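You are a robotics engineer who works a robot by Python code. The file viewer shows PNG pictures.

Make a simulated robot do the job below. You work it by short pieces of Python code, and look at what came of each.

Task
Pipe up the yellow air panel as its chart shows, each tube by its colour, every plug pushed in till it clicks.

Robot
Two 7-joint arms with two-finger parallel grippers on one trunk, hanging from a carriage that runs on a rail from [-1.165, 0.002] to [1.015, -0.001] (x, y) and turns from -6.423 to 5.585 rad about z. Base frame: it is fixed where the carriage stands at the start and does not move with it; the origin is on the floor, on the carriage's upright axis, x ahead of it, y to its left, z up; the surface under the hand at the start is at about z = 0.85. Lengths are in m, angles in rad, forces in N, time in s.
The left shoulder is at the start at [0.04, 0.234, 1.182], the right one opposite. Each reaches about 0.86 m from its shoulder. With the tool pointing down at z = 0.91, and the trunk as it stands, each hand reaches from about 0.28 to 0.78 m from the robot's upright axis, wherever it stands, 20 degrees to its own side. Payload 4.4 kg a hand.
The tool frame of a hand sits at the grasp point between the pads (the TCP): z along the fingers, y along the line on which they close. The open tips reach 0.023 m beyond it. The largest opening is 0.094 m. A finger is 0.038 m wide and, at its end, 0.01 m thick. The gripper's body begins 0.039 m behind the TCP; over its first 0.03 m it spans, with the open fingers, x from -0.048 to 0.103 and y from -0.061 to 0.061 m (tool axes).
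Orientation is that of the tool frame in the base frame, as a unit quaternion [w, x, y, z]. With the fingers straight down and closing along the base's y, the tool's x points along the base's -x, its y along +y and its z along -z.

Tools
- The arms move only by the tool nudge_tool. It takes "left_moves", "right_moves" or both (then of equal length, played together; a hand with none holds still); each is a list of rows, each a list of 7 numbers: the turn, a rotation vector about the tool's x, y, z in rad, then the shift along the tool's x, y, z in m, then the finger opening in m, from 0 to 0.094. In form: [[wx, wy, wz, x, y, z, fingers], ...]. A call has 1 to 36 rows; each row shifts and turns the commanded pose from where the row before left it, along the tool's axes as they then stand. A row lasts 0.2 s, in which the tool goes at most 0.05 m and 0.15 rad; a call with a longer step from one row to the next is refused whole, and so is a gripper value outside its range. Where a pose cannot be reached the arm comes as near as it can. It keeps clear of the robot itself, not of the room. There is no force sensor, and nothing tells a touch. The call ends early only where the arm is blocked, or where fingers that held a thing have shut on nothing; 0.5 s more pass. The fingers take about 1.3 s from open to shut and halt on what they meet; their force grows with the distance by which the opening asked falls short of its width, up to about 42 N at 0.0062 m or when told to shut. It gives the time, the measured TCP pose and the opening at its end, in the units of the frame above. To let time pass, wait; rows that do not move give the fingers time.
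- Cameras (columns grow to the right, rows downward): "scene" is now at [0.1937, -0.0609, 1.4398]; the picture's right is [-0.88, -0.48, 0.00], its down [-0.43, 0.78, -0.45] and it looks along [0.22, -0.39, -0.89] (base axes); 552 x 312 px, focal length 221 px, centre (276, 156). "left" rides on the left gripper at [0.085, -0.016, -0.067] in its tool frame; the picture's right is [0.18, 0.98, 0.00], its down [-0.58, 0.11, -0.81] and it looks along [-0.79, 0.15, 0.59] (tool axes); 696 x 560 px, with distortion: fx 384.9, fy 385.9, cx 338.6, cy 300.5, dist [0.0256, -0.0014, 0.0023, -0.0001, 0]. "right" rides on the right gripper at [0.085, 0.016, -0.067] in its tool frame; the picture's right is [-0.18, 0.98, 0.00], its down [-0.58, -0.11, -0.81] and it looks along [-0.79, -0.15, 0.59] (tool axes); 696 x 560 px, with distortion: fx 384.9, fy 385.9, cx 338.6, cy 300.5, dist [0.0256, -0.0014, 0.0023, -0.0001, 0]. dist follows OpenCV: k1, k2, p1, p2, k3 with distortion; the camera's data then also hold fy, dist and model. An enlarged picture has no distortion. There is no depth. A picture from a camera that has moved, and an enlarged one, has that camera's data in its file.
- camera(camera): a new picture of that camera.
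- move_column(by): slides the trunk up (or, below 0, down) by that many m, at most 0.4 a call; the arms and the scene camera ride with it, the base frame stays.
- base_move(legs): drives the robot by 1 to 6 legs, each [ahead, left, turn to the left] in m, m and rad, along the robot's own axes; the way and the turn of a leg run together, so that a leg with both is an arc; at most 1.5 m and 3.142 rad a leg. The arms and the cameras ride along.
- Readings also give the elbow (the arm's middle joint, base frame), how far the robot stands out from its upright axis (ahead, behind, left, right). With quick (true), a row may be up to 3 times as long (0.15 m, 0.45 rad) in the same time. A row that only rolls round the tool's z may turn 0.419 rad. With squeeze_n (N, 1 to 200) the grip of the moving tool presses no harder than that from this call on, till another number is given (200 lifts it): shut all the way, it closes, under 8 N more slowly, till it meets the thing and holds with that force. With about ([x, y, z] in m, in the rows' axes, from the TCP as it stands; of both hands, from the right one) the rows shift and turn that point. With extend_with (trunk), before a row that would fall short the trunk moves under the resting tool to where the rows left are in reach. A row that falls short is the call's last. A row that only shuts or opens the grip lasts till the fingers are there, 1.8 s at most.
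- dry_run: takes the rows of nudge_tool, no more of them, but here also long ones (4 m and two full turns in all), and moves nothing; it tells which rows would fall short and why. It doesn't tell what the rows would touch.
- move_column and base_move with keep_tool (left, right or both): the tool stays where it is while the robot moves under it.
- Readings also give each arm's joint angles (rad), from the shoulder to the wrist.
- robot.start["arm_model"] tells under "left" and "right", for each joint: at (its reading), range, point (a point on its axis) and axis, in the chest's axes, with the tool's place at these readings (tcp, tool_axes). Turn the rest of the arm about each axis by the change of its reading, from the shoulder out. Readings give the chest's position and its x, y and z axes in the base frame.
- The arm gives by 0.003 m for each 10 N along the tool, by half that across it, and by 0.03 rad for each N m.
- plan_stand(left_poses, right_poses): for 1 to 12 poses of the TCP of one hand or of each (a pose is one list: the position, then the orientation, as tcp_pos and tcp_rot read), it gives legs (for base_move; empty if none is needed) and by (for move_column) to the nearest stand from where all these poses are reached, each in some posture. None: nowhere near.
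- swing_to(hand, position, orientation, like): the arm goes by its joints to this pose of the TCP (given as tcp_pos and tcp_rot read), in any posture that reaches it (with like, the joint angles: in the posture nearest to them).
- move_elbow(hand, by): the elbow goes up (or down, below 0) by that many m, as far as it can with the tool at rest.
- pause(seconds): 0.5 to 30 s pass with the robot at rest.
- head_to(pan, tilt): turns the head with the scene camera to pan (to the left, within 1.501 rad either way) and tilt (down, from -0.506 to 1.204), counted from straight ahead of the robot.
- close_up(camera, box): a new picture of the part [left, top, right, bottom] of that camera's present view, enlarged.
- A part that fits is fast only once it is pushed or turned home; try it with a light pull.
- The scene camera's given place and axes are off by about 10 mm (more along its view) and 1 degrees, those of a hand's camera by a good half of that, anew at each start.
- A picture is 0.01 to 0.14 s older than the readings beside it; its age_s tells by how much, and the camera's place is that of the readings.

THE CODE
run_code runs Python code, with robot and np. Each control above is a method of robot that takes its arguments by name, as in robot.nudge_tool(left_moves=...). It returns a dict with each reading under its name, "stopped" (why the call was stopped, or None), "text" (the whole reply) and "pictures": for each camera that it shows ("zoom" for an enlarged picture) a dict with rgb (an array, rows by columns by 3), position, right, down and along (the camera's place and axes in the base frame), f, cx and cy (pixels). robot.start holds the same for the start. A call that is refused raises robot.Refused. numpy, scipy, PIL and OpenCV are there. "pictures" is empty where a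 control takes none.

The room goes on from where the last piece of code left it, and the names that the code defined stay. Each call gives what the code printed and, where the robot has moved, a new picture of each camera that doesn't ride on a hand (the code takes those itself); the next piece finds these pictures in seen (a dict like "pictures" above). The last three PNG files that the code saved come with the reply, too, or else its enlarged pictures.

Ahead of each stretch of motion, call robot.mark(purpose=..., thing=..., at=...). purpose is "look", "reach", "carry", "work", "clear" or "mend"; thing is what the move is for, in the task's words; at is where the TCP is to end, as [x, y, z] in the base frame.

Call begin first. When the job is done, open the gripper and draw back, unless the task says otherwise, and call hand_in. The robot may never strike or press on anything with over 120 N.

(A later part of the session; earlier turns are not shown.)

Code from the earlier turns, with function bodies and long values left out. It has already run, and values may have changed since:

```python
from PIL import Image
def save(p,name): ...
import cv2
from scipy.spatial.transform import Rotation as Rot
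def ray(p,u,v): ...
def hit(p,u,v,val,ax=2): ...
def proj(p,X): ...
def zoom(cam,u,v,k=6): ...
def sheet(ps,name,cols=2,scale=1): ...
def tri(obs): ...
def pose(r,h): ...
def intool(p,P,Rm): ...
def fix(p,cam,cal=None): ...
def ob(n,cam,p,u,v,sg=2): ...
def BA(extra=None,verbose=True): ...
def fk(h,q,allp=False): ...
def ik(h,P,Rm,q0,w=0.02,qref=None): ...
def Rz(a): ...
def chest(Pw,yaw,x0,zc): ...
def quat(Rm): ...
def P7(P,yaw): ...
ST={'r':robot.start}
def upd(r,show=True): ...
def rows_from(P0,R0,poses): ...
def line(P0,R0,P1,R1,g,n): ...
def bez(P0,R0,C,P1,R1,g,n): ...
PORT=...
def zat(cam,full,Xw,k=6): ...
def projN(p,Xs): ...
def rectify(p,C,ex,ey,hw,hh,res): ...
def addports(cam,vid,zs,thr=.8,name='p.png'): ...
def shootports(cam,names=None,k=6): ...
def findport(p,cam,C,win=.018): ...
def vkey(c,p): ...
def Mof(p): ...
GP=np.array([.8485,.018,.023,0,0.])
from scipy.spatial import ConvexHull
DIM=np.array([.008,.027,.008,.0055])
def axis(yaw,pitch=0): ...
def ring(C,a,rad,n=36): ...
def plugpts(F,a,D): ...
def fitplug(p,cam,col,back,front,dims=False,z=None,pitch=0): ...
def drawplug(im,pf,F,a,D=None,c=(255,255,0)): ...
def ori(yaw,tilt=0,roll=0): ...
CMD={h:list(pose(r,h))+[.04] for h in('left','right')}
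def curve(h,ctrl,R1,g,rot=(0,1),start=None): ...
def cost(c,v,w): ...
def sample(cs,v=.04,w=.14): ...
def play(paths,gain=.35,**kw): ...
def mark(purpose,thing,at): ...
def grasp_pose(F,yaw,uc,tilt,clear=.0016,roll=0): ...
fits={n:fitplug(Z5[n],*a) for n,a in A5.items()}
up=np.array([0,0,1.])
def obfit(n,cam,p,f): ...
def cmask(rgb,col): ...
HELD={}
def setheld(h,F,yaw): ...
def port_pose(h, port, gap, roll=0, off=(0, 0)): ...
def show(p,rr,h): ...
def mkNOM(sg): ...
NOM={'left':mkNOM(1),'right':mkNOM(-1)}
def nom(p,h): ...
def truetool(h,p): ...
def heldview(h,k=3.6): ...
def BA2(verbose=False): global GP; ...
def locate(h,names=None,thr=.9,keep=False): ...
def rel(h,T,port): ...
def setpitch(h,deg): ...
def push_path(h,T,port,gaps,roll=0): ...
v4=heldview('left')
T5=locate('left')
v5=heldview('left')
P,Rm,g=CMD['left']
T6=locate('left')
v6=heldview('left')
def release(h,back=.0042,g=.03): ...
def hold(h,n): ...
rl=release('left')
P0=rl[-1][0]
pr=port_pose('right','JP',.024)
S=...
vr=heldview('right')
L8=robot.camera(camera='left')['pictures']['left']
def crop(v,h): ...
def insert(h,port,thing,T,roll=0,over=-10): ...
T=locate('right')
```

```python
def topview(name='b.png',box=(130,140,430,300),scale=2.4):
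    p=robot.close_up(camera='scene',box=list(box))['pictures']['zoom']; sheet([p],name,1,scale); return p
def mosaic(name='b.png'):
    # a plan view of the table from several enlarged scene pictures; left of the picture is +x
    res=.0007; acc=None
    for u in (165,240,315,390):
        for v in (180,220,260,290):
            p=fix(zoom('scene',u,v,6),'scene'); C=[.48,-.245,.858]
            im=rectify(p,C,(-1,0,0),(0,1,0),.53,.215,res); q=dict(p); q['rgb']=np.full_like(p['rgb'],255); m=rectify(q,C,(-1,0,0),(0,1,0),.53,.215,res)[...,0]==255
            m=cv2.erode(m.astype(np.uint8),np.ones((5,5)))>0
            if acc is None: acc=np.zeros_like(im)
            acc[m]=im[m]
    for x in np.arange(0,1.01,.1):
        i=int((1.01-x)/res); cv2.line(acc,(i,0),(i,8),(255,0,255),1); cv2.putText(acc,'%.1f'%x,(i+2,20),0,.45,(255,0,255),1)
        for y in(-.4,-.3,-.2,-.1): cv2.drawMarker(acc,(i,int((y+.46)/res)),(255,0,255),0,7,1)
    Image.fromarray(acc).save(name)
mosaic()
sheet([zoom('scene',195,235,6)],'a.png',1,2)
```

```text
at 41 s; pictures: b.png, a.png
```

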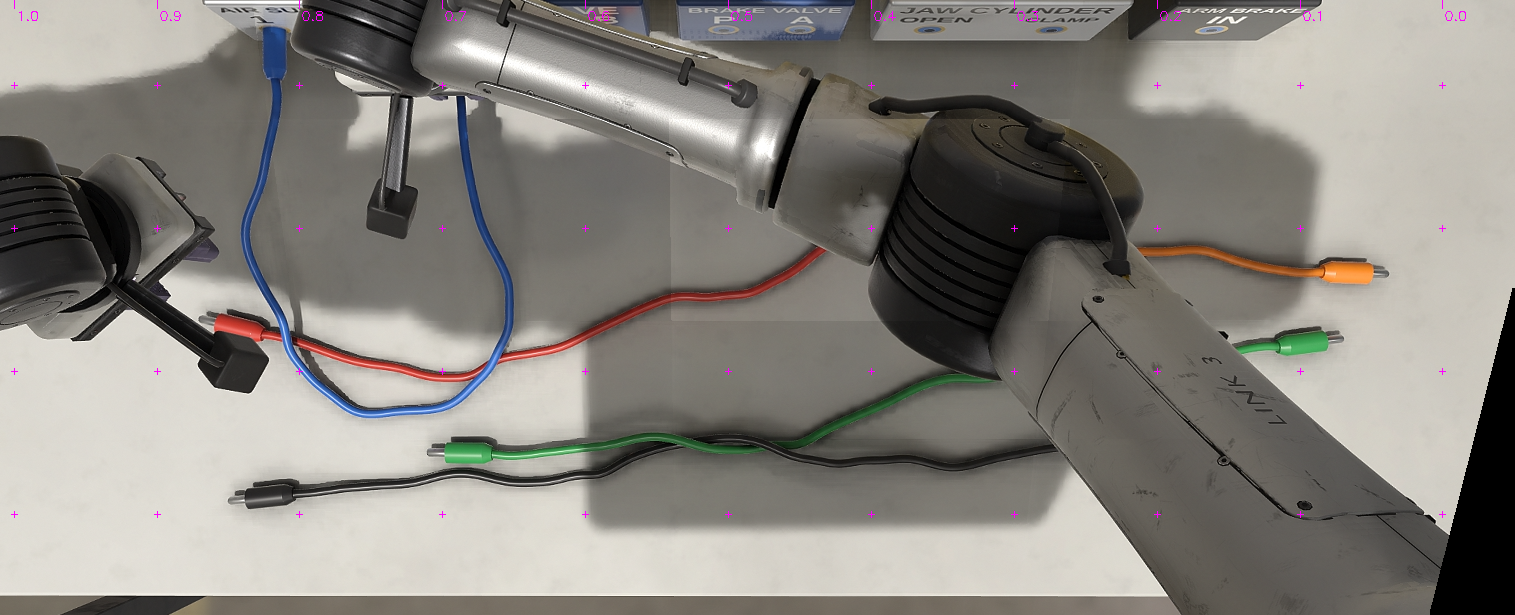

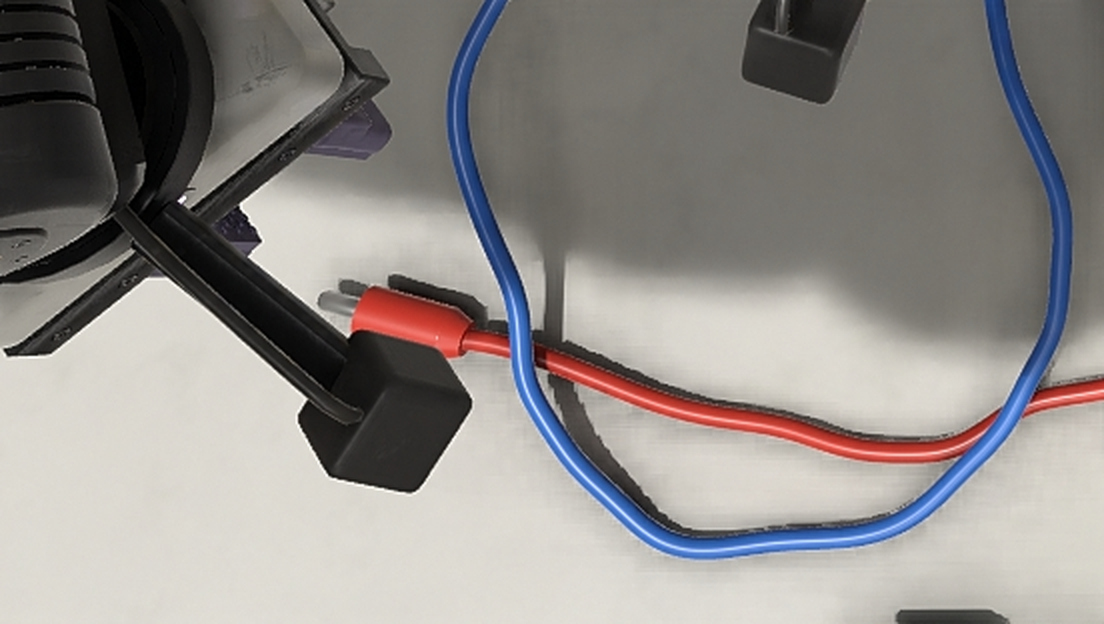

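```python
rr_=release('right',.0048); P0=rr_[-1][0]
F,yaw,_=fits['red2']; g2=grasp_pose(F,yaw,.008,np.radians(3))
hov=g2[0]+up*.05-axis(yaw)*.008
S=sample({'right':curve('right',[P0+[0,.04,.07],(.62,-.30,.99),(.33,-.33,1.0),hov],g2[1],.03,(.25,.95),start=rr_[-1])},v=.045)
mark('reach','red tube, right plug',g2[0])
r=play({'right':rr_+S['right']})
def lookplug(h,col,F0,yaw0,k=4):
    T=locate(h); full=robot.camera(camera=h)['pictures'][h]
    z=zat(h,full,F0-axis(yaw0)*.012,k); q=dict(z); q['position']=T[0]+T[1]@NOM[h][0]; q['right'],q['down'],q['along']=(T[1]@NOM[h][1]).T
    return T,full,q
def autofit(q,h,col,F0,yaw0):
    pf=fix(q,h); z=GP[0]+.0074; res=.0003; C=np.array([F0[0],F0[1],z])-axis(yaw0)*.016
    m=dict(pf); m['rgb']=cmask(q['rgb'],col)*255; M=rectify(m,C,(1,0,0),(0,1,0),.05,.05,res).astype(np.float32)/255; best=None
    for y in yaw0+np.arange(-.5,.51,.04):
        pts=plugpts(C+axis(y)*.016,axis(y),DIM); o=pf['position']; g=o+(pts-o)*((z-o[2])/(pts[:,2]-o[2]))[:,None]; uv=(g[:,:2]-C[:2])/res+100
        t=np.zeros((201,201),np.uint8); cv2.fillConvexPoly(t,uv[ConvexHull(uv).vertices].round().astype(np.int32),1)
        sc=cv2.matchTemplate(M,(2.*t-cv2.dilate(t,np.ones((15,15)))).astype(np.float32),cv2.TM_CCORR); j,i=np.unravel_index(sc.argmax(),sc.shape); n=(sc.shape[0]-1)//2
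        if best is None or sc.max()>best[0]: best=(sc.max(),C+np.array([i-n,j-n,0])*res,y)
    _,C,y=best
    return fitplug(q,h,col,projN(pf,C-axis(y)*.016),projN(pf,C+axis(y)*.016),z=z)
T,full,q=lookplug('right','red',F,yaw); f=autofit(q,'right','red',F,yaw); sheet([full,f[2]],'a.png'); mosaic()
```

```text
t 45.5 rows 16 stopped None chest [0.518, -0.0002, 1.4334]
  right [ 0.2869 -0.343   0.9272] err mm [-0.6 -2.   0.6] mrad [ 3. -2.  5.] w 0.0294 q [ 0.1   0.64 -0.72  1.92  0.5  -1.57  2.18] elb [ 0.08 -0.1   1.12]
 locate right ['CL'] cost 2.9 [ 0.2864 -0.3432  0.9282] -CMD mm [-0.9 -1.5  1.4]
red front [ 0.2671 -0.351   0.8584] yaw -2.827 [] n 702 med 0.061
at 45 s; pictures: scene, a.png, b.png
```

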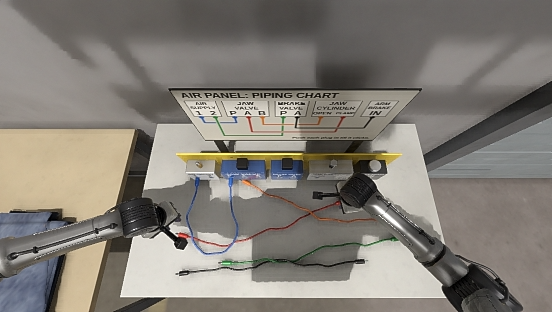

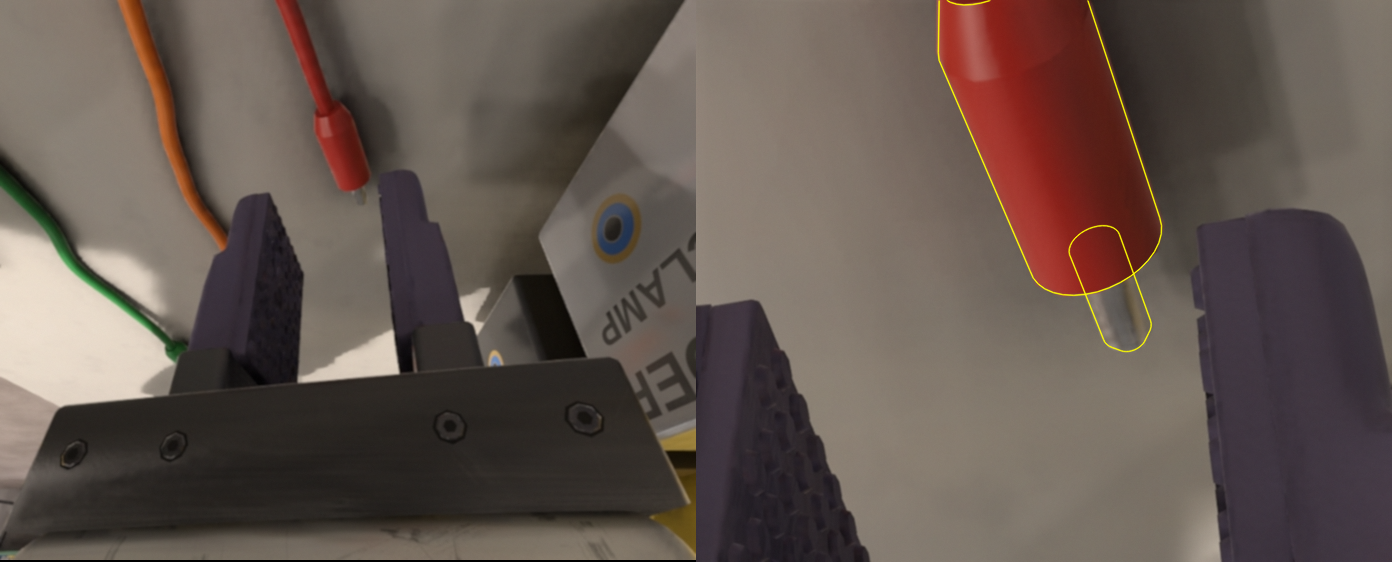

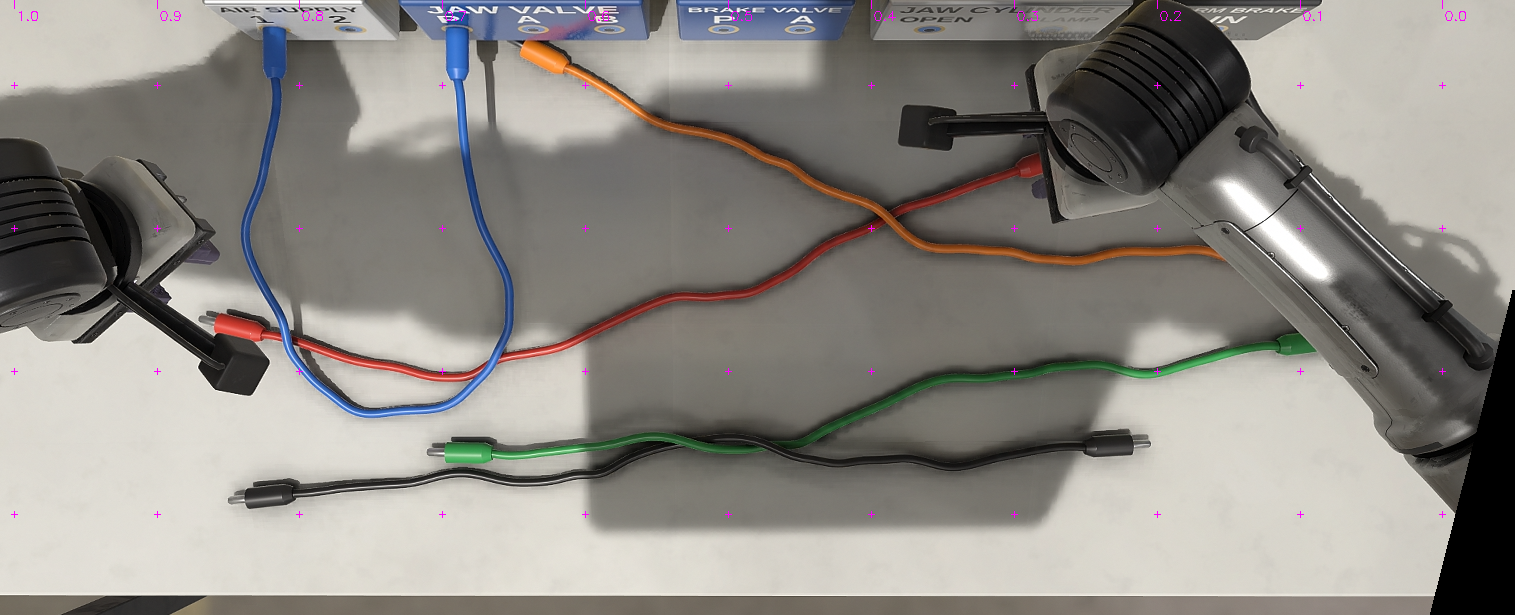

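```python
def grasp_path(h,T,F,yaw,uc,tilt,clear=.0012,roll=0):
    P,Rm=grasp_pose(F,yaw,uc,np.radians(tilt),clear,roll); a=Rm.T@axis(yaw); Ft=Rm.T@(F-P); HELD[h]=(Ft,a)
    dP=CMD[h][0]-T[0]; dR=CMD[h][1]@T[1].T; Pc=P+dP; Rc=dR@Rm; dz=CMD[h][0][2]-Pc[2]
    path=sample({h:curve(h,[Pc+up*dz*.8,Pc+up*dz*.4,Pc],Rc,CMD[h][2],(0,.6))},v=.022)[h]
    return path+[(Pc,Rc,0.)],P
def grasp(h,T,F,yaw,uc,tilt,thing,**kw):
    path,P=grasp_path(h,T,F,yaw,uc,tilt,**kw); mark('reach',thing,P); play({h:path})
    T2=locate(h); print('  wanted',P,'got-wanted mm',((T2[0]-P)*1000).round(1))
    d=T2[1].T@(F-T2[0]); d[1]=0; HELD[h][0][:]=.5*(HELD[h][0]+d); print('  held',HELD[h]); return heldview(h)
v=grasp('right',T,f[0],f[1],.009,3,'red tube, right plug')
if .012<ST['r']['right_grip_width']<.016:
    P0=CMD['right'][0]; end=np.array([.015,-.345,.895])
    mark('carry','red tube, out from under the blue one',end)
    r=play(sample({'right':curve('right',[P0+[-.01,0,.025],(.15,-.345,.895),end],ori(-2.9,.052),0.)},v=.03))
    v2=heldview('right'); sheet([v[2],v2[2]],'a.png'); mosaic()
else: sheet([v[0],v[2]],'a.png')
```

```text
t 47.7 rows 6 stopped None chest [0.5187, -0.0007, 1.4325]
  right [ 0.2967 -0.3404  0.8744] err mm [ 1.   0.  -0.5] mrad [ 3.  1. -4.] w 0.0134 q [ 0.12  0.6  -0.81  1.76  0.45 -1.44  2.06] elb [ 0.09 -0.11  1.11]
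 locate right [] cost 0.4 [ 0.2968 -0.3406  0.8743] -CMD mm [ 0.7 -0.2 -0.4]
  wanted [ 0.2949 -0.3419  0.8762] got-wanted mm [ 1.9  1.3 -1.9]
  held (array([-0.0293,  0.    ,  0.0185]), array([-0.9986, -0.    ,  0.0523]))
t 50.5 rows 12 stopped None chest [0.5187, -0.0007, 1.4321]
  right [ 0.0155 -0.3466  0.8943] err mm [ 0.5 -1.6 -0.7] mrad [0. 0. 3.] w 0.0134 q [-0.    1.05 -0.57  1.54  0.92 -1.06  1.65] elb [-0.03 -0.08  1.23]
at 51 s; pictures: scene, a.png, b.png
```

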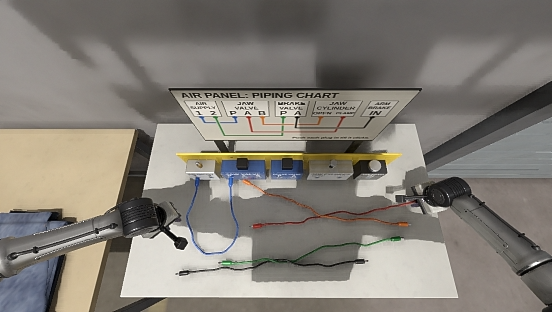

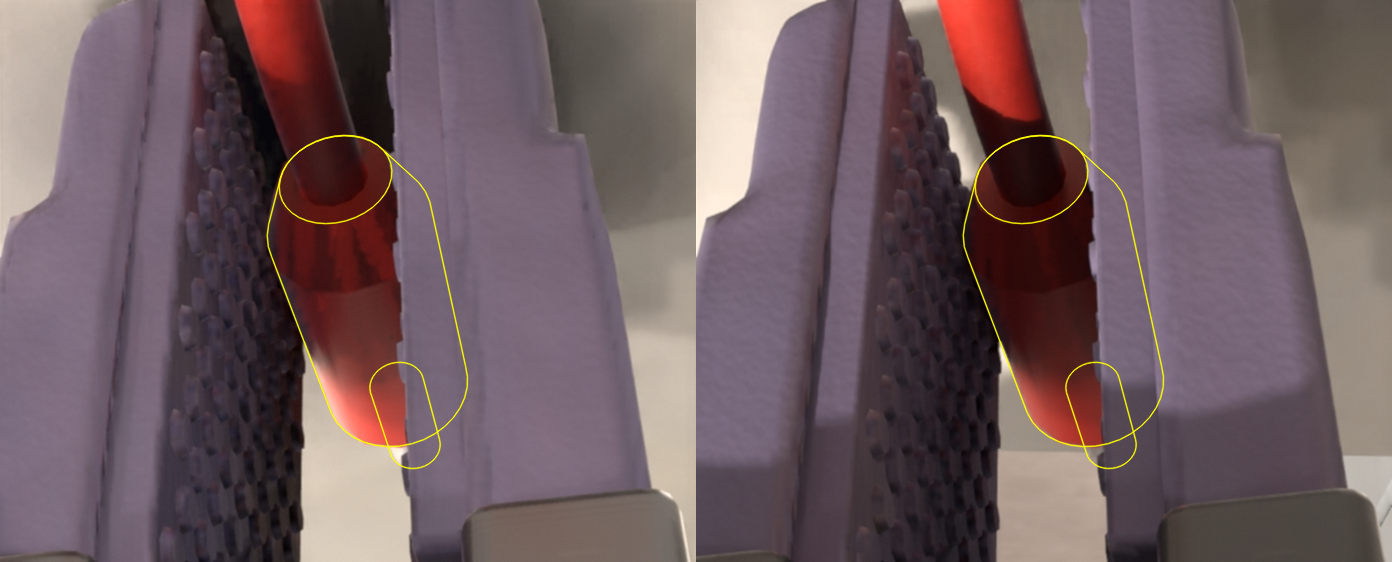

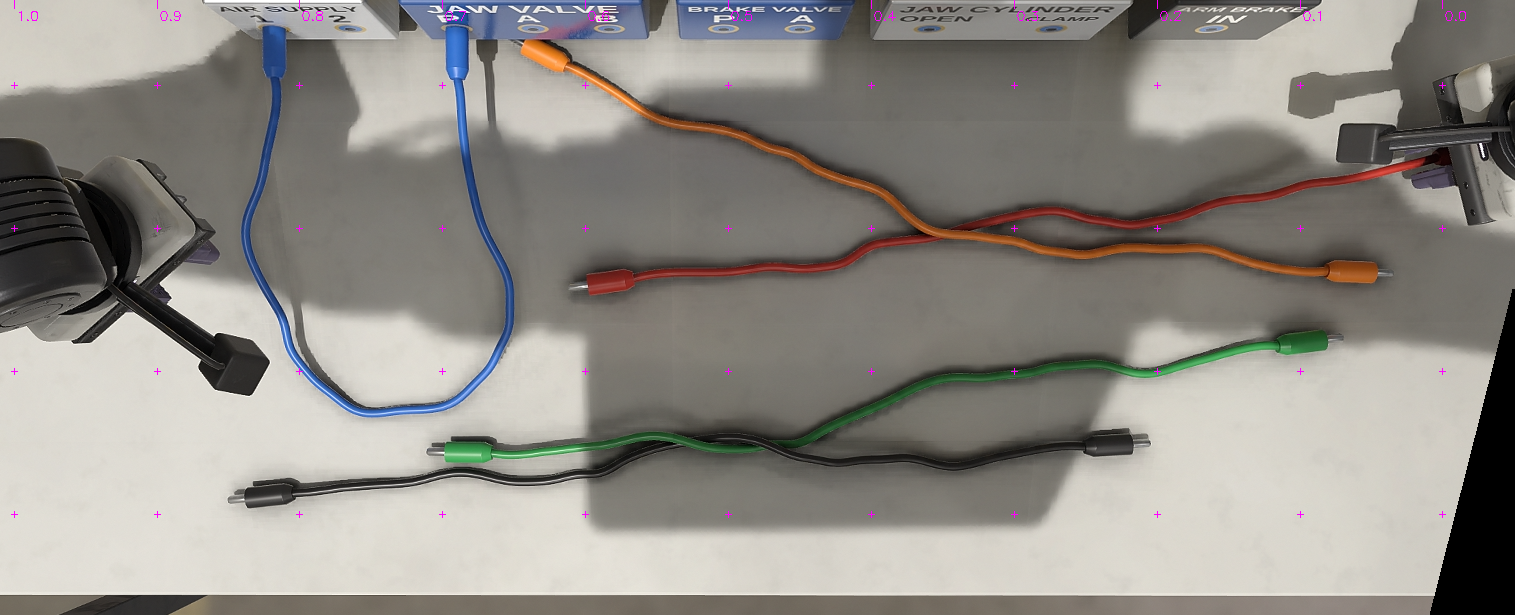

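```python
def sceneplug(col,F0,yaw0):
    full=robot.camera(camera='scene')['pictures']['scene']; F0=np.array([F0[0],F0[1],.858])
    # take out this picture's pose noise with the ports that are still open
    ds=[]
    for n,p in shootports('scene').items():
        Xp,uv,sc,im=findport(p,'scene',PORT[n],win=.012)
        if sc>.7: ds.append(hit(fix(p,'scene'),*uv,PORT[n][2])-PORT[n])
    d=np.median(ds,0) if ds else np.zeros(3)
    F,yaw,im=autofit(zat('scene',full,F0-axis(yaw0)*.016,10),'scene',col,F0,yaw0); print('  shift',d,len(ds)); return F-d,yaw,im
F,yaw,im=sceneplug('red',(.598,-.261),.1)
g1=grasp_pose(F,yaw,.0145,np.radians(5.5)); hov=g1[0]+up*.022
mark('reach','red tube, left plug',g1[0])
r=play(sample({'left':curve('left',[(.70,-.265,.99),hov+up*.09,hov],g1[1],.03,(0,.85))},v=.04))
T,full,q=lookplug('left','red',F,yaw,3); f=autofit(q,'left','red',F,yaw); sheet([full,f[2],im],'a.png')
```

```text
red front [ 0.5982 -0.2605  0.8584] yaw 0.141 [] n 217 med 0.218
  shift [ 0.0003 -0.0004  0.    ] 8
t 53.3 rows 11 stopped None chest [0.5187, -0.0007, 1.4322]
  left [ 0.5626 -0.265   0.8968] err mm [-0.   0.2 -2.6] mrad [ 5. -4.  3.] w 0.0295 q [ 0.22  0.31 -1.16  1.8   0.3  -1.7   2.87] elb [ 0.84 -0.13  1.07]
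 locate left [] cost 4.2 [ 0.5621 -0.2645  0.8973] -CMD mm [-0.5  0.6 -1.2]
red front [ 0.5959 -0.2611  0.8584] yaw 0.143 [] n 524 med 0.097
at 53 s; pictures: scene, a.png
```

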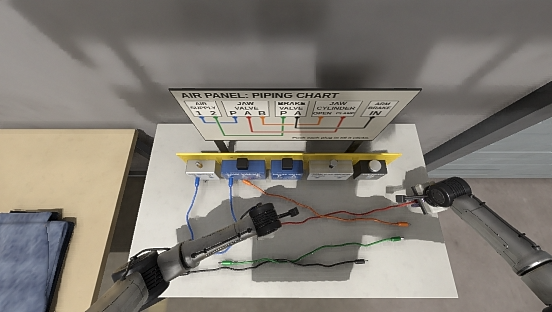

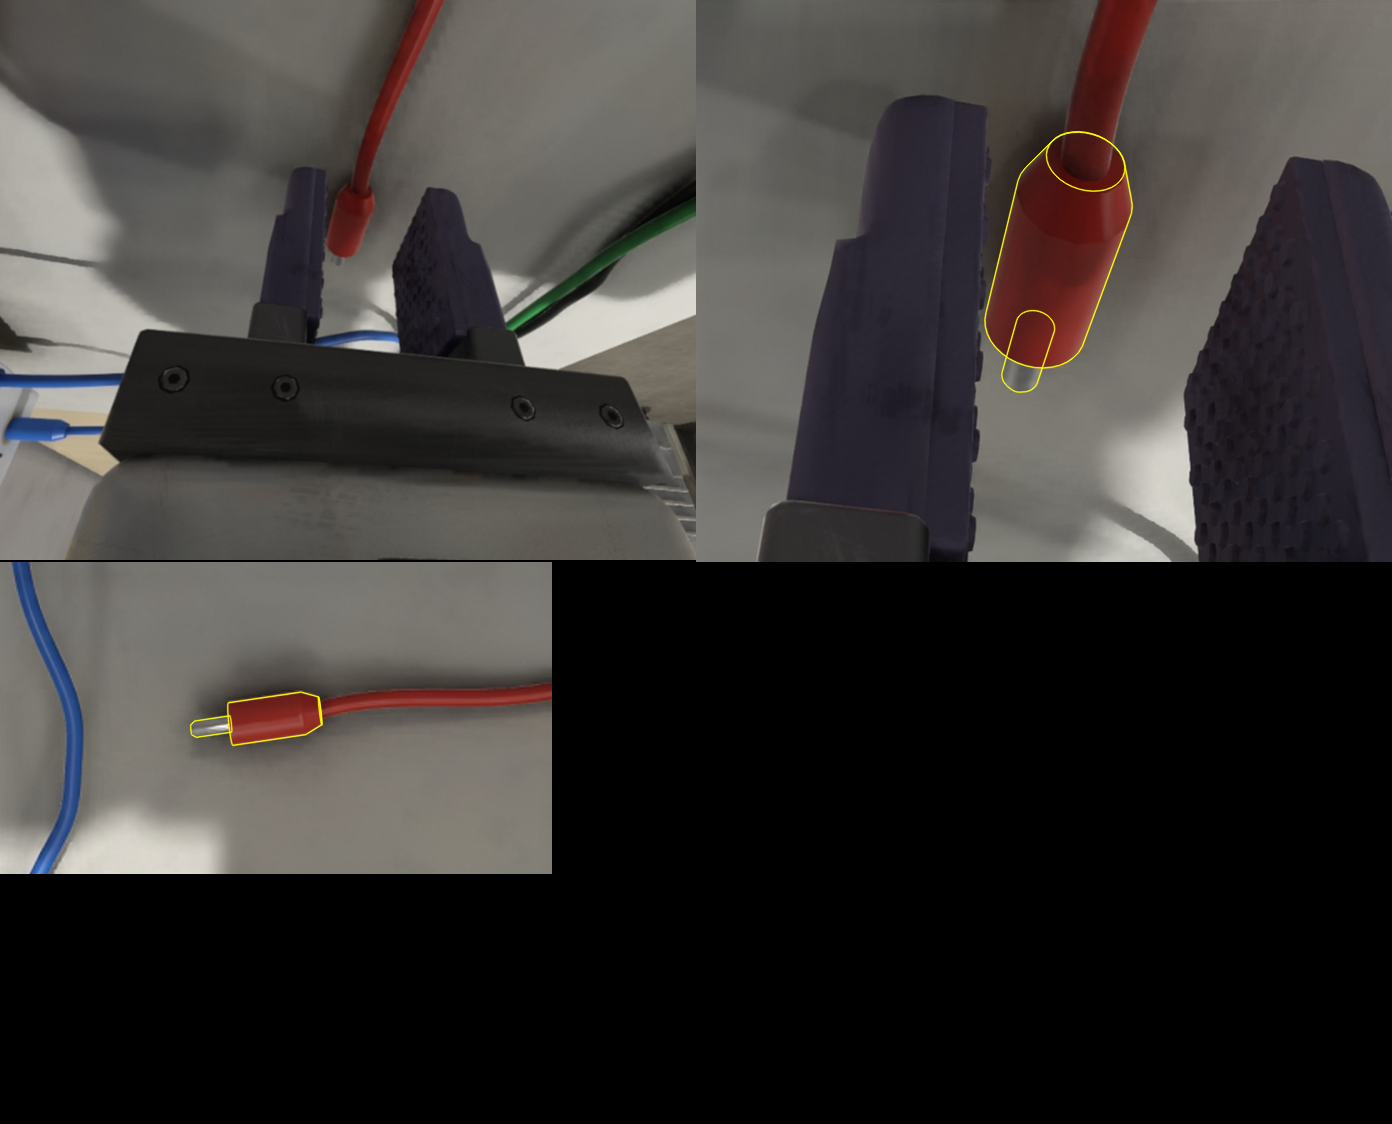

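```python
def lookplug(h,col,F0,yaw0,k=3):
    T=locate(h); dv=Rot.from_matrix(T[1]@CMD[h][1].T).as_rotvec()
    T=(.5*(T[0]+CMD[h][0]),Rot.from_rotvec(dv*.6).as_matrix()@CMD[h][1]); full=robot.camera(camera=h)['pictures'][h]
    z=zat(h,full,F0-axis(yaw0)*.012,k); q=dict(z); q['position']=T[0]+T[1]@NOM[h][0]; q['right'],q['down'],q['along']=(T[1]@NOM[h][1]).T
    return T,full,q
T,full,q=lookplug('left','red',F,yaw); T=(T[0]+up*.0006,T[1]); q['position']=q['position']+up*.0006
f=autofit(q,'left','red',F,yaw)
v=grasp('left',T,f[0],f[1],.0145,5.5,'red tube, left plug',clear=.0008)
sheet([v[0],v[2]],'a.png')
```

```text
locate left [] cost 4.2 [ 0.5621 -0.2645  0.8973] -CMD mm [-0.5  0.6 -1.2]
red front [ 0.5974 -0.2611  0.8584] yaw 0.138 [] n 519 med 0.064
t 55.2 rows 4 stopped None chest [0.5187, -0.0007, 1.4321]
  left [ 0.5631 -0.2657  0.8757] err mm [ 0.7  0.6 -0.9] mrad [-5. -1. -2.] w 0.0133 q [ 0.15  0.28 -1.09  1.74  0.22 -1.65  2.78] elb [ 0.83 -0.11  1.07]
 locate left [] cost 5.0 [ 0.5624 -0.2657  0.8765] -CMD mm [-0.3  0.4  0.2]
  wanted [ 0.5621 -0.266   0.8766] got-wanted mm [ 0.2  0.3 -0.1]
  held (array([-0.0336,  0.    ,  0.0215]), array([-0.9954,  0.    ,  0.0958]))
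at 55 s; pictures: scene, a.png
```

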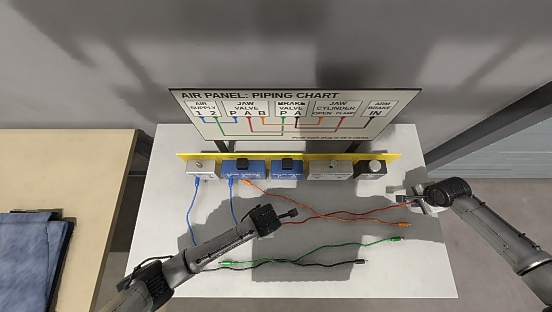

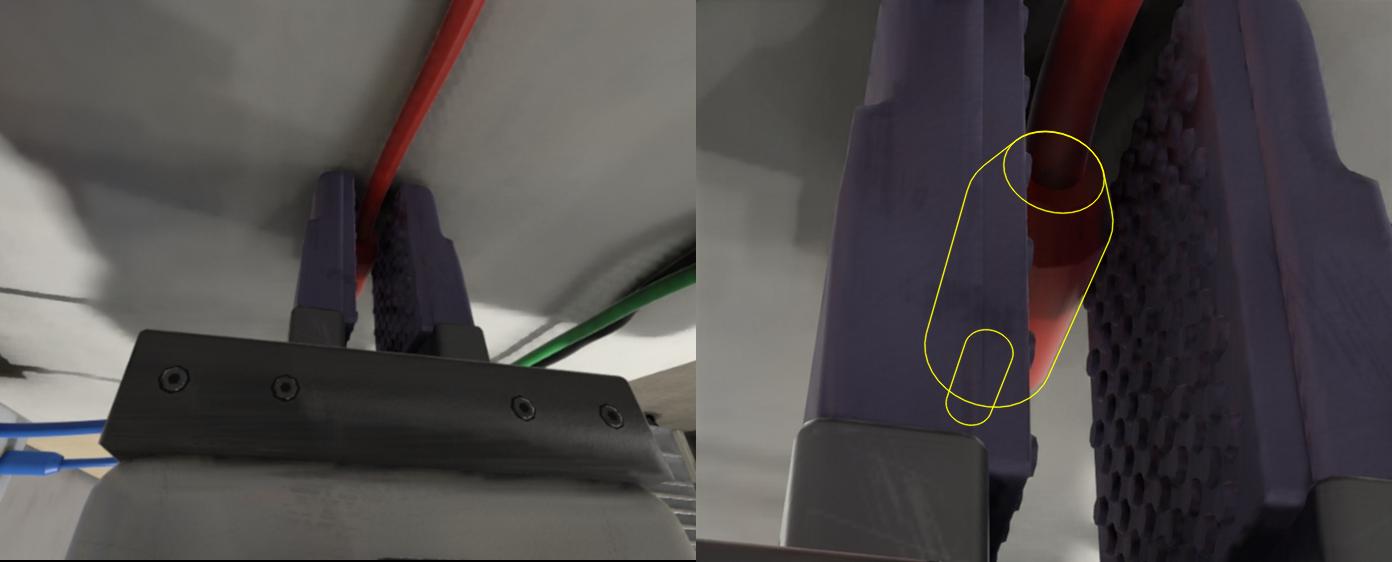

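```python
pl=port_pose('left','JA',.024); pr=port_pose('right','CL',.024); PL=CMD['left'][0]; PR=CMD['right'][0]
mark('carry','red tube to jaw valve A and jaw cylinder CLAMP',pl[0])
r=play(sample({'left':curve('left',[PL+[0,0,.06],(.62,-.30,.935),pl[0]],pl[1],0.,(.1,.9)),
 'right':curve('right',[PR+[.08,0,.02],(.285,-.30,.925),pr[0]],pr[1],0.,(0.05,.9))}))
vl=heldview('left'); vr=heldview('right'); sheet([vl[0],vr[0],vl[2],vr[2]],'a.png'); mosaic()
Tl=locate('left',keep=True); rel('left',Tl,'JA'); Tr=locate('right',keep=True); rel('right',Tr,'CL');
```

```text
t 58.7 rows 15 stopped None chest [0.5187, 0.0007, 1.4314]
  left [ 0.6298 -0.3665  0.9292] err mm [ 1.1 -0.6  0.2] mrad [3. 0. 1.] w 0.0133 q [ 0.6   0.55 -1.38  1.83  0.6  -1.41  1.25] elb [ 0.93 -0.23  1.16]
  right [ 0.2893 -0.3706  0.9291] err mm [-0.2  0.4  1.3] mrad [-3. -1. -3.] w 0.0134 q [ 0.32  0.76 -0.98  1.87  0.64 -1.39  0.93] elb [ 0.04 -0.15  1.16]
 locate left ['S2', 'JB', 'BP'] cost 4.1 [ 0.6289 -0.3659  0.9299] -CMD mm [-0.2  0.3  0.8]
  left JA tip-port mm [ 0.2 10.1  0.8] gap 24.1 axis [ 0.002 -1.    -0.002]
 locate right ['OP', 'IN'] cost 2.5 [ 0.2889 -0.3712  0.9295] -CMD mm [-0.6 -0.3  1.3]
  right CL tip-port mm [-0.8  9.8  1.8] gap 23.8 axis [-0.004 -1.     0.001]
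at 59 s; pictures: scene, a.png, b.png
```

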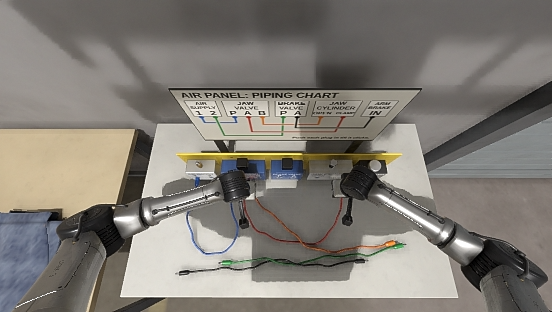

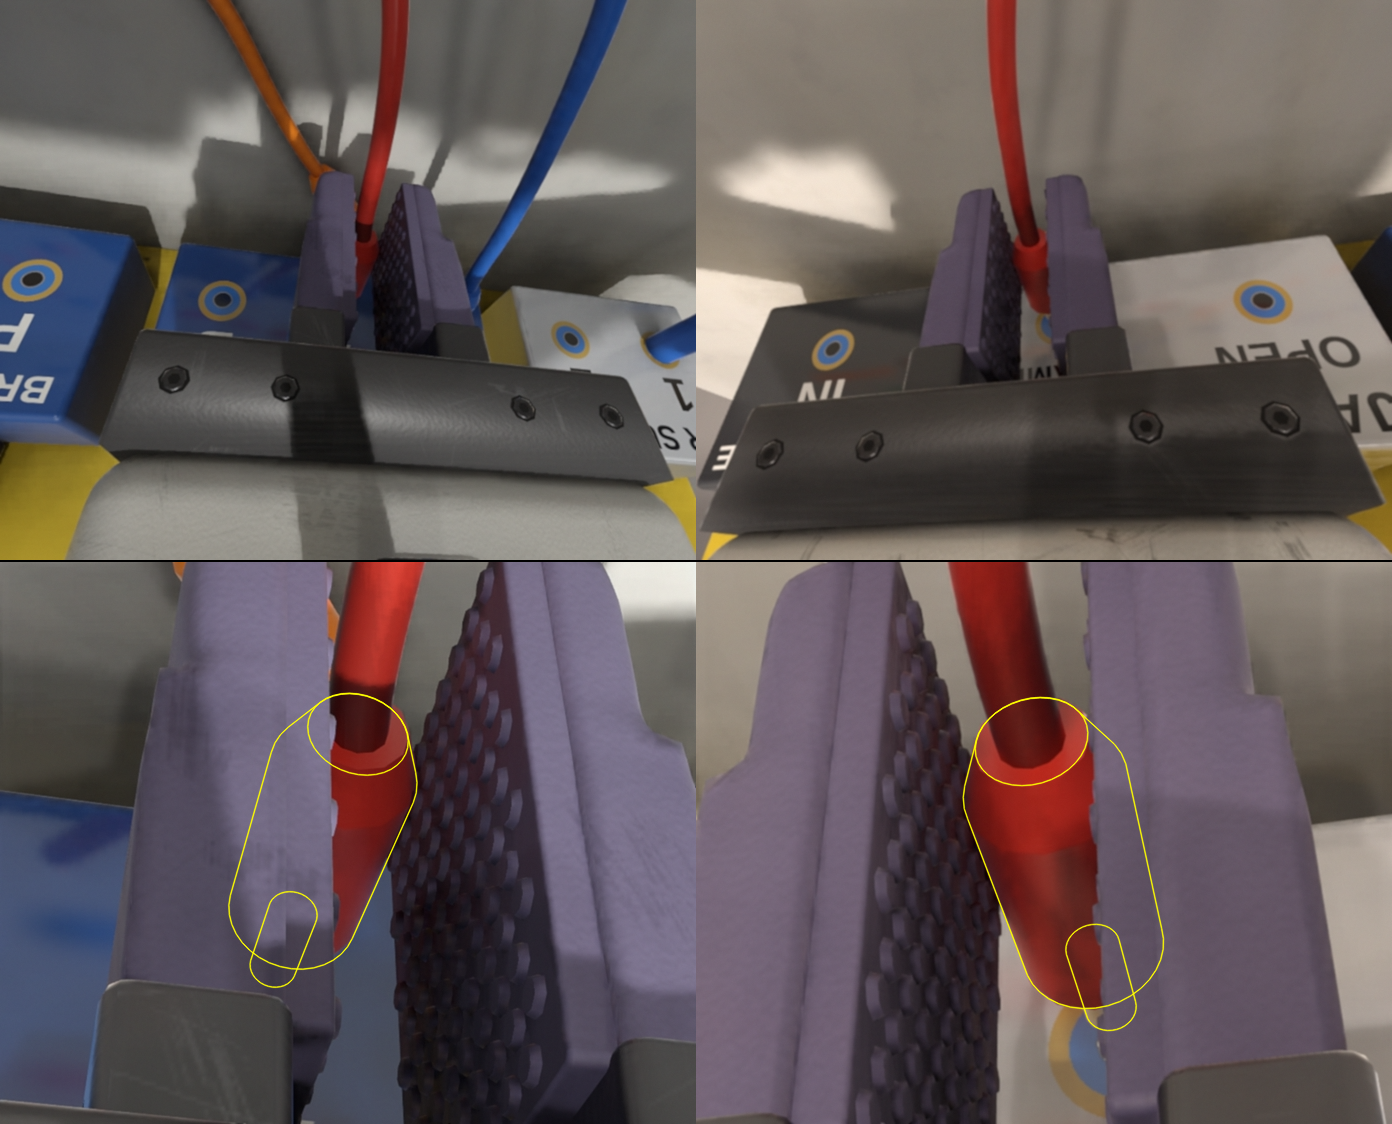

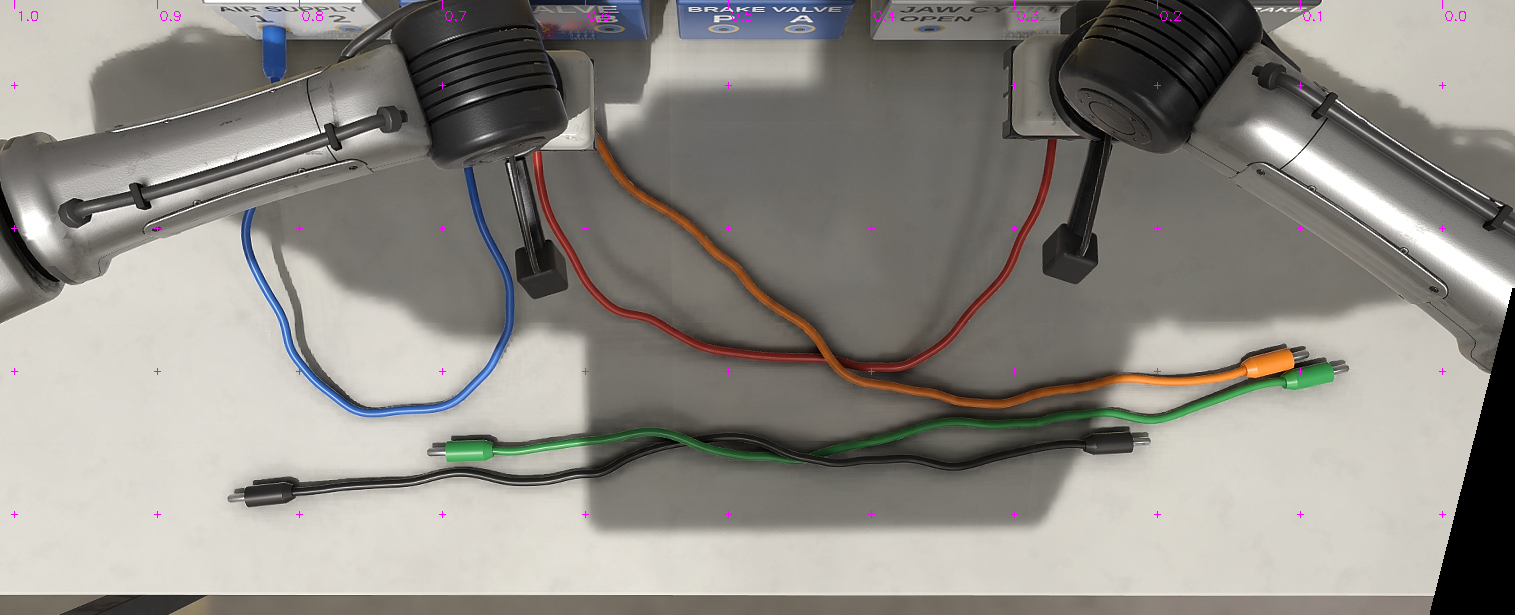

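```python
def insert2(jobs,thing,over=-14,pull=6,zb=.0004):
    PP={h:[(P+up*zb,Rm,g) for P,Rm,g in push_path(h,T,port,[20,16,12,7.5,2,-4,-10,over,-3,pull],roll)] for h,(port,T,roll) in jobs.items()}
    h0=list(jobs)[0]; ims={h:[] for h in jobs}
    def look():
        ts=[]
        for h,(port,_,_) in jobs.items(): ts.append(rel(h,locate(h),port)); ims[h].append(crop(heldview(h),h))
        sheet(sum(ims.values(),[]),'a.png',len(ims[h0]),1.5); return ts
    mark('work',thing,PP[h0][4][0])
    play({h:p[:4] for h,p in PP.items()},gain=0)
    if max(t[1] for t in look())>-.0032: print('NOT ENTERED'); return PP
    play({h:p[4:8] for h,p in PP.items()},gain=0)
    if max(t[1] for t in look())>-.0124: print('NOT HOME?'); return PP
    mark('work','light pull: '+thing,PP[h0][9][0])
    play({h:p[8:] for h,p in PP.items()},gain=0); look(); return PP
HELD['left'][0][:]+=[.0002,0,.0001]
PP=insert2({'left':('JA',Tl,0),'right':('CL',Tr,0)},'red plugs into jaw valve A and jaw cylinder CLAMP')
```

```text
t 60.0 rows 4 stopped None chest [0.5179, 0.0003, 1.432]
  left [ 0.6296 -0.3804  0.929 ] err mm [0.6 2.5 0.3] mrad [ 2. -1.  3.] w 0.0133 q [ 0.61  0.54 -1.37  1.78  0.62 -1.4   1.23] elb [ 0.92 -0.24  1.16]
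  right [ 0.2898 -0.3861  0.9262] err mm [-0.3  1.1 -0.7] mrad [-0. -3.  3.] w 0.0134 q [ 0.35  0.74 -0.98  1.82  0.65 -1.39  0.9 ] elb [ 0.06 -0.16  1.16]
 locate left ['S2', 'JB'] cost 3.4 [ 0.6286 -0.3803  0.9293] -CMD mm [-0.4  2.6  0.6]
  left JA tip-port mm [ 0.  -4.1  0. ] gap 9.9 axis [ 0.003 -1.    -0.003]
 locate right ['OP', 'IN'] cost 4.0 [ 0.2894 -0.3853  0.9274] -CMD mm [-0.8  1.9  0.5]
  right CL tip-port mm [ 0.1 -4.3 -0.4] gap 9.7 axis [ 0.005 -1.     0.   ]
t 61.3 rows 4 stopped None chest [0.5192, 0.0043, 1.4315]
  left [ 0.6303 -0.3897  0.9257] err mm [ 1.3 14.7 -3. ] mrad [29. -3.  3.] w 0.0136 q [ 0.63  0.52 -1.35  1.73  0.66 -1.4   1.19] elb [ 0.91 -0.24  1.16]
  right [ 0.2903 -0.3948  0.9253] err mm [ 0.2 13.9 -1.6] mrad [11.  0.  3.] w 0.0134 q [ 0.39  0.72 -0.99  1.78  0.69 -1.39  0.88] elb [ 0.06 -0.18  1.16]
 locate left ['S2', 'JB'] cost 7.6 [ 0.6286 -0.3896  0.927 ] -CMD mm [-0.4 14.8 -1.7]
  left JA tip-port mm [  0.  -12.9  -3.6] gap 1.1 axis [ 0.003 -1.    -0.029]
 locate right ['OP', 'IN'] cost 4.3 [ 0.2897 -0.3953  0.9267] -CMD mm [-0.4 13.4 -0.2]
  right CL tip-port mm [  0.4 -14.1  -1.6] gap -0.1 axis [ 0.004 -1.    -0.012]
t 62.0 rows 2 stopped None chest [0.5184, -0.0018, 1.4317]
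  left [ 0.6297 -0.3889  0.9286] err mm [ 0.7 -4.5 -0.1] mrad [ 2. -1.  3.] w 0.0136 q [ 0.62  0.53 -1.38  1.77  0.63 -1.39  1.22] elb [ 0.92 -0.24  1.16]
  right [ 0.2897 -0.3954  0.9252] err mm [-0.4 -6.7 -1.7] mrad [-3. -3.  5.] w 0.0134 q [ 0.37  0.73 -1.    1.81  0.66 -1.38  0.89] elb [ 0.06 -0.17  1.16]
 locate left ['S2', 'JB'] cost 4.7 [ 0.6289 -0.3895  0.9291] -CMD mm [-0.1 -5.2  0.4]
  left JA tip-port mm [  0.2 -13.4  -0.1] gap 0.6 axis [ 0.002 -1.    -0.001]
 locate right ['OP', 'IN'] cost 4.2 [ 0.2895 -0.3949  0.9266] -CMD mm [-0.6 -6.2 -0.3]
  right CL tip-port mm [  0.2 -13.9  -1.1] gap 0.1 axis [ 0.005 -1.     0.004]
at 62 s; pictures: scene, a.png
```

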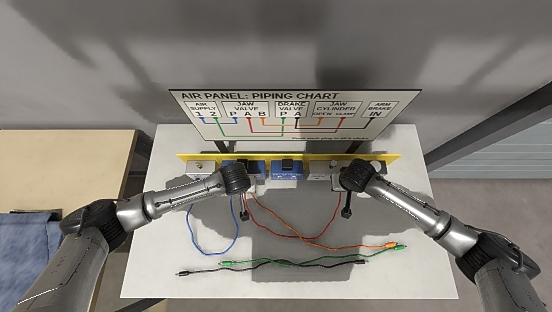

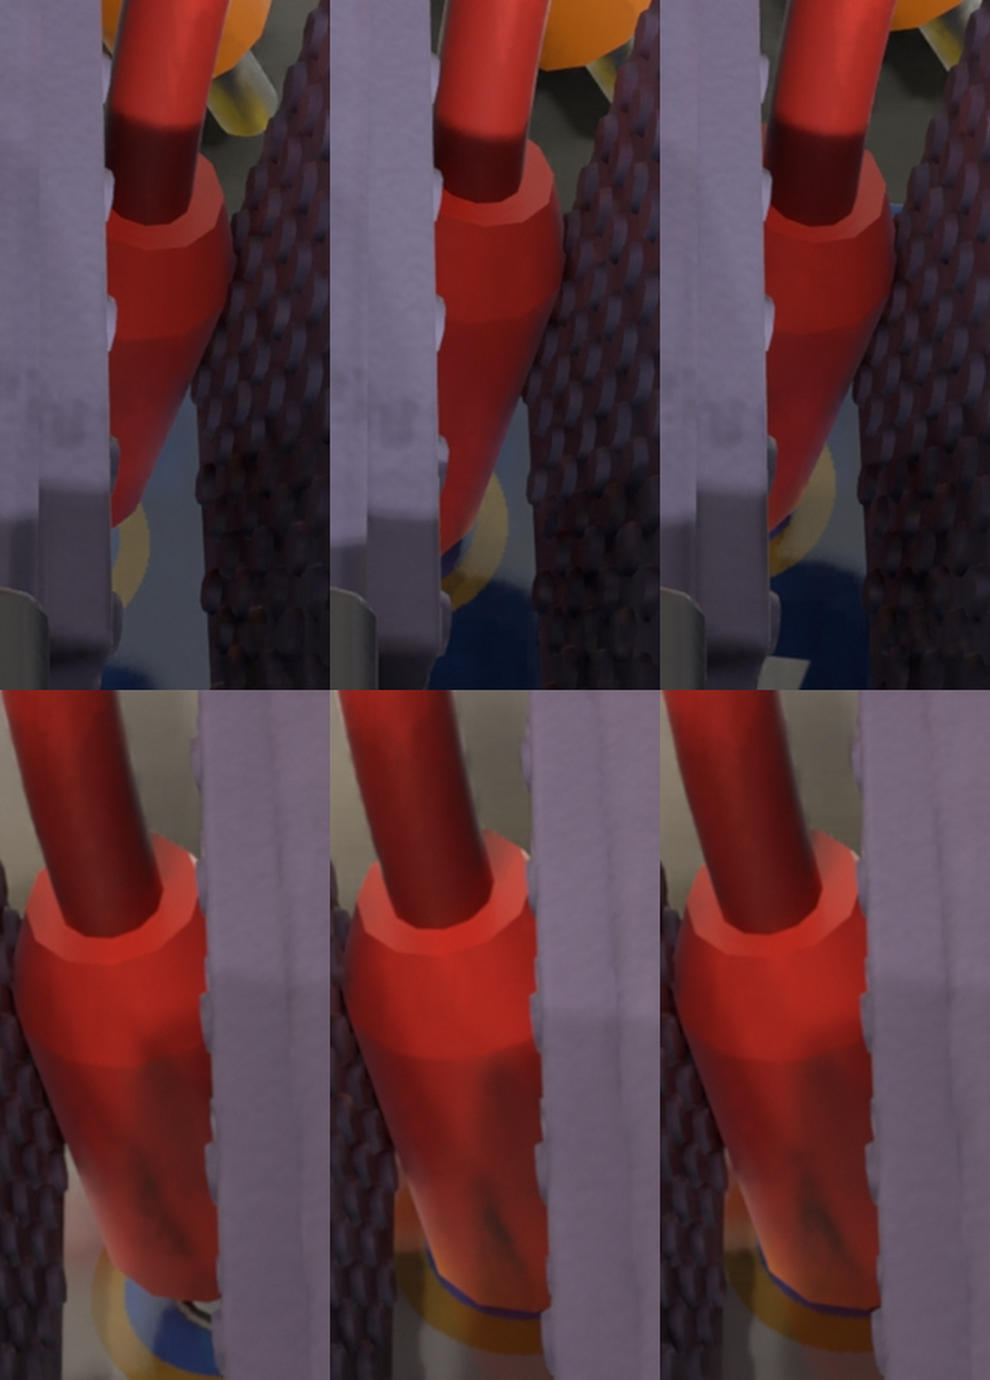

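```python
def plan_view(C,hw=.11,hh=.05,res=.0002,cam='scene',polys=(),z=.856):
    full=robot.camera(camera=cam)['pictures'][cam]; C=np.array([C[0],C[1],z]); p=fix(zat(cam,full,C,7),cam)
    im=rectify(p,C,(-1,0,0),(0,1,0),hw,hh,res).copy(); tp=lambda x,y:(int(round((C[0]+hw-x)/res)),int(round((y-C[1]+hh)/res)))
    for x in np.arange(np.ceil((C[0]-hw)*50)/50,C[0]+hw,.02):
        cv2.putText(im,'%.2f'%x,(tp(x,0)[0]-15,14),0,.45,(255,0,255),1)
        for y in np.arange(np.ceil((C[1]-hh)*50)/50,C[1]+hh,.02): cv2.drawMarker(im,tp(x,y),(255,0,255),0,7,1); cv2.putText(im,'%.2f'%y,(2,tp(x,y)[1]+4),0,.45,(255,0,255),1)
    for P,yaw,g,c in polys:
        a=axis(yaw); n=axis(yaw+np.pi/2)
        for sg in(1,-1): cv2.polylines(im,[np.array([tp(*(np.array([P[0],P[1],0])+a*u+n*sg*w)[:2]) for u,w in((-.019,g/2),(.019,g/2),(.019,g/2+.01),(-.019,g/2+.01))])],True,c,1)
    return im
Fo,yo,im=sceneplug('orange',(.104,-.211),-2.85); go=grasp_pose(Fo,yo,.009,np.radians(1))
sheet([plan_view((.17,-.185),polys=[(go[0],yo,.024,(255,255,0)),((.188,-.196),-3.1,.016,(0,255,255))])],'a.png',1,1.3)
```

```text
orange front [ 0.1072 -0.2071  0.8584] yaw -2.987 [] n 141 med 0.169
  shift [ 0.0001 -0.0008  0.    ] 3
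at 62 s; pictures: a.png
```

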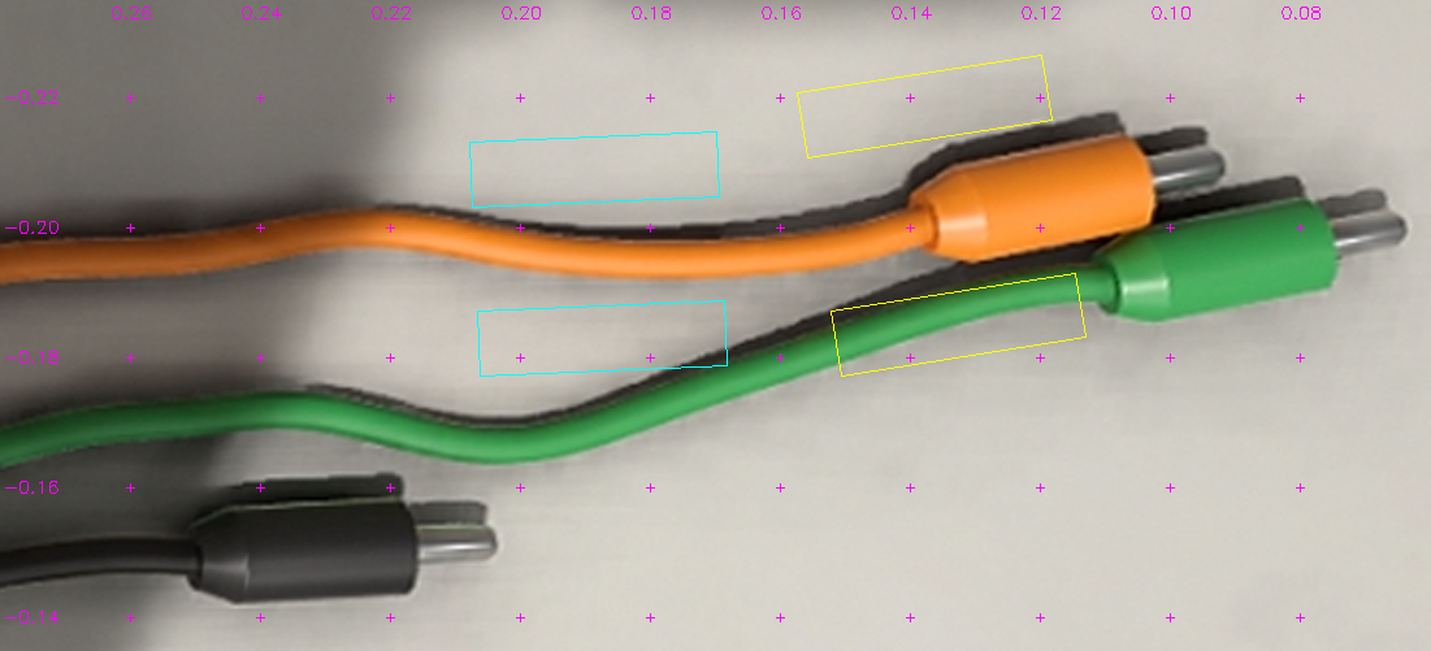

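```python
rl=release('left',.0052,.028); rr_=release('right',.006,.023); PL=rl[-1][0]; PR=rr_[-1][0]
Fo=np.array([.1035,-.2072,.8584]); yo=-2.93; go=grasp_pose(Fo,yo,.009,np.radians(1),.001)
land=np.array([.197,-.200,go[0][2]])
S=sample({'left':curve('left',[PL+[0,.02,.05],(.60,-.33,.99),(.55,-.315,.985)],ori(-.85,.03),.028,(.3,1),start=rl[-1]),
 'right':curve('right',[PR+[0,.03,.07],land+up*.11,land+up*.02],ori(-3.1,.017),.023,(.2,.92),start=rr_[-1])})
mark('reach','orange tube, right plug',go[0])
r=play({'left':rl+S['left'],'right':rr_+S['right']})
T,full,q=lookplug('right','orange',Fo,yo,2.2)
L9=robot.camera(camera='left')['pictures']['left']
sheet([full,q,L9,zat('left',L9,(PORT['JA']+PORT['JP'])/2+[0,.01,0],3.5)],'a.png')
```

```text
t 66.3 rows 17 stopped None chest [0.5166, -0.0, 1.4337]
  left [ 0.5501 -0.3155  0.9847] err mm [ 0.1 -0.5 -0.3] mrad [ 5. -5.  1.] w 0.0285 q [ 0.46  0.34 -1.22  1.95  0.53 -1.78  2.  ] elb [ 0.85 -0.21  1.11]
  right [ 0.197  -0.1992  0.8953] err mm [ 0.   0.8 -0.1] mrad [-2. -1.  4.] w 0.0233 q [-0.35  0.93 -0.61  2.07  0.46 -1.21  2.36] elb [-0.01  0.01  1.2 ]
 locate right [] cost 1.7 [ 0.1969 -0.1991  0.8958] -CMD mm [-0.1  0.6  0.4]
at 66 s; pictures: scene, a.png
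```

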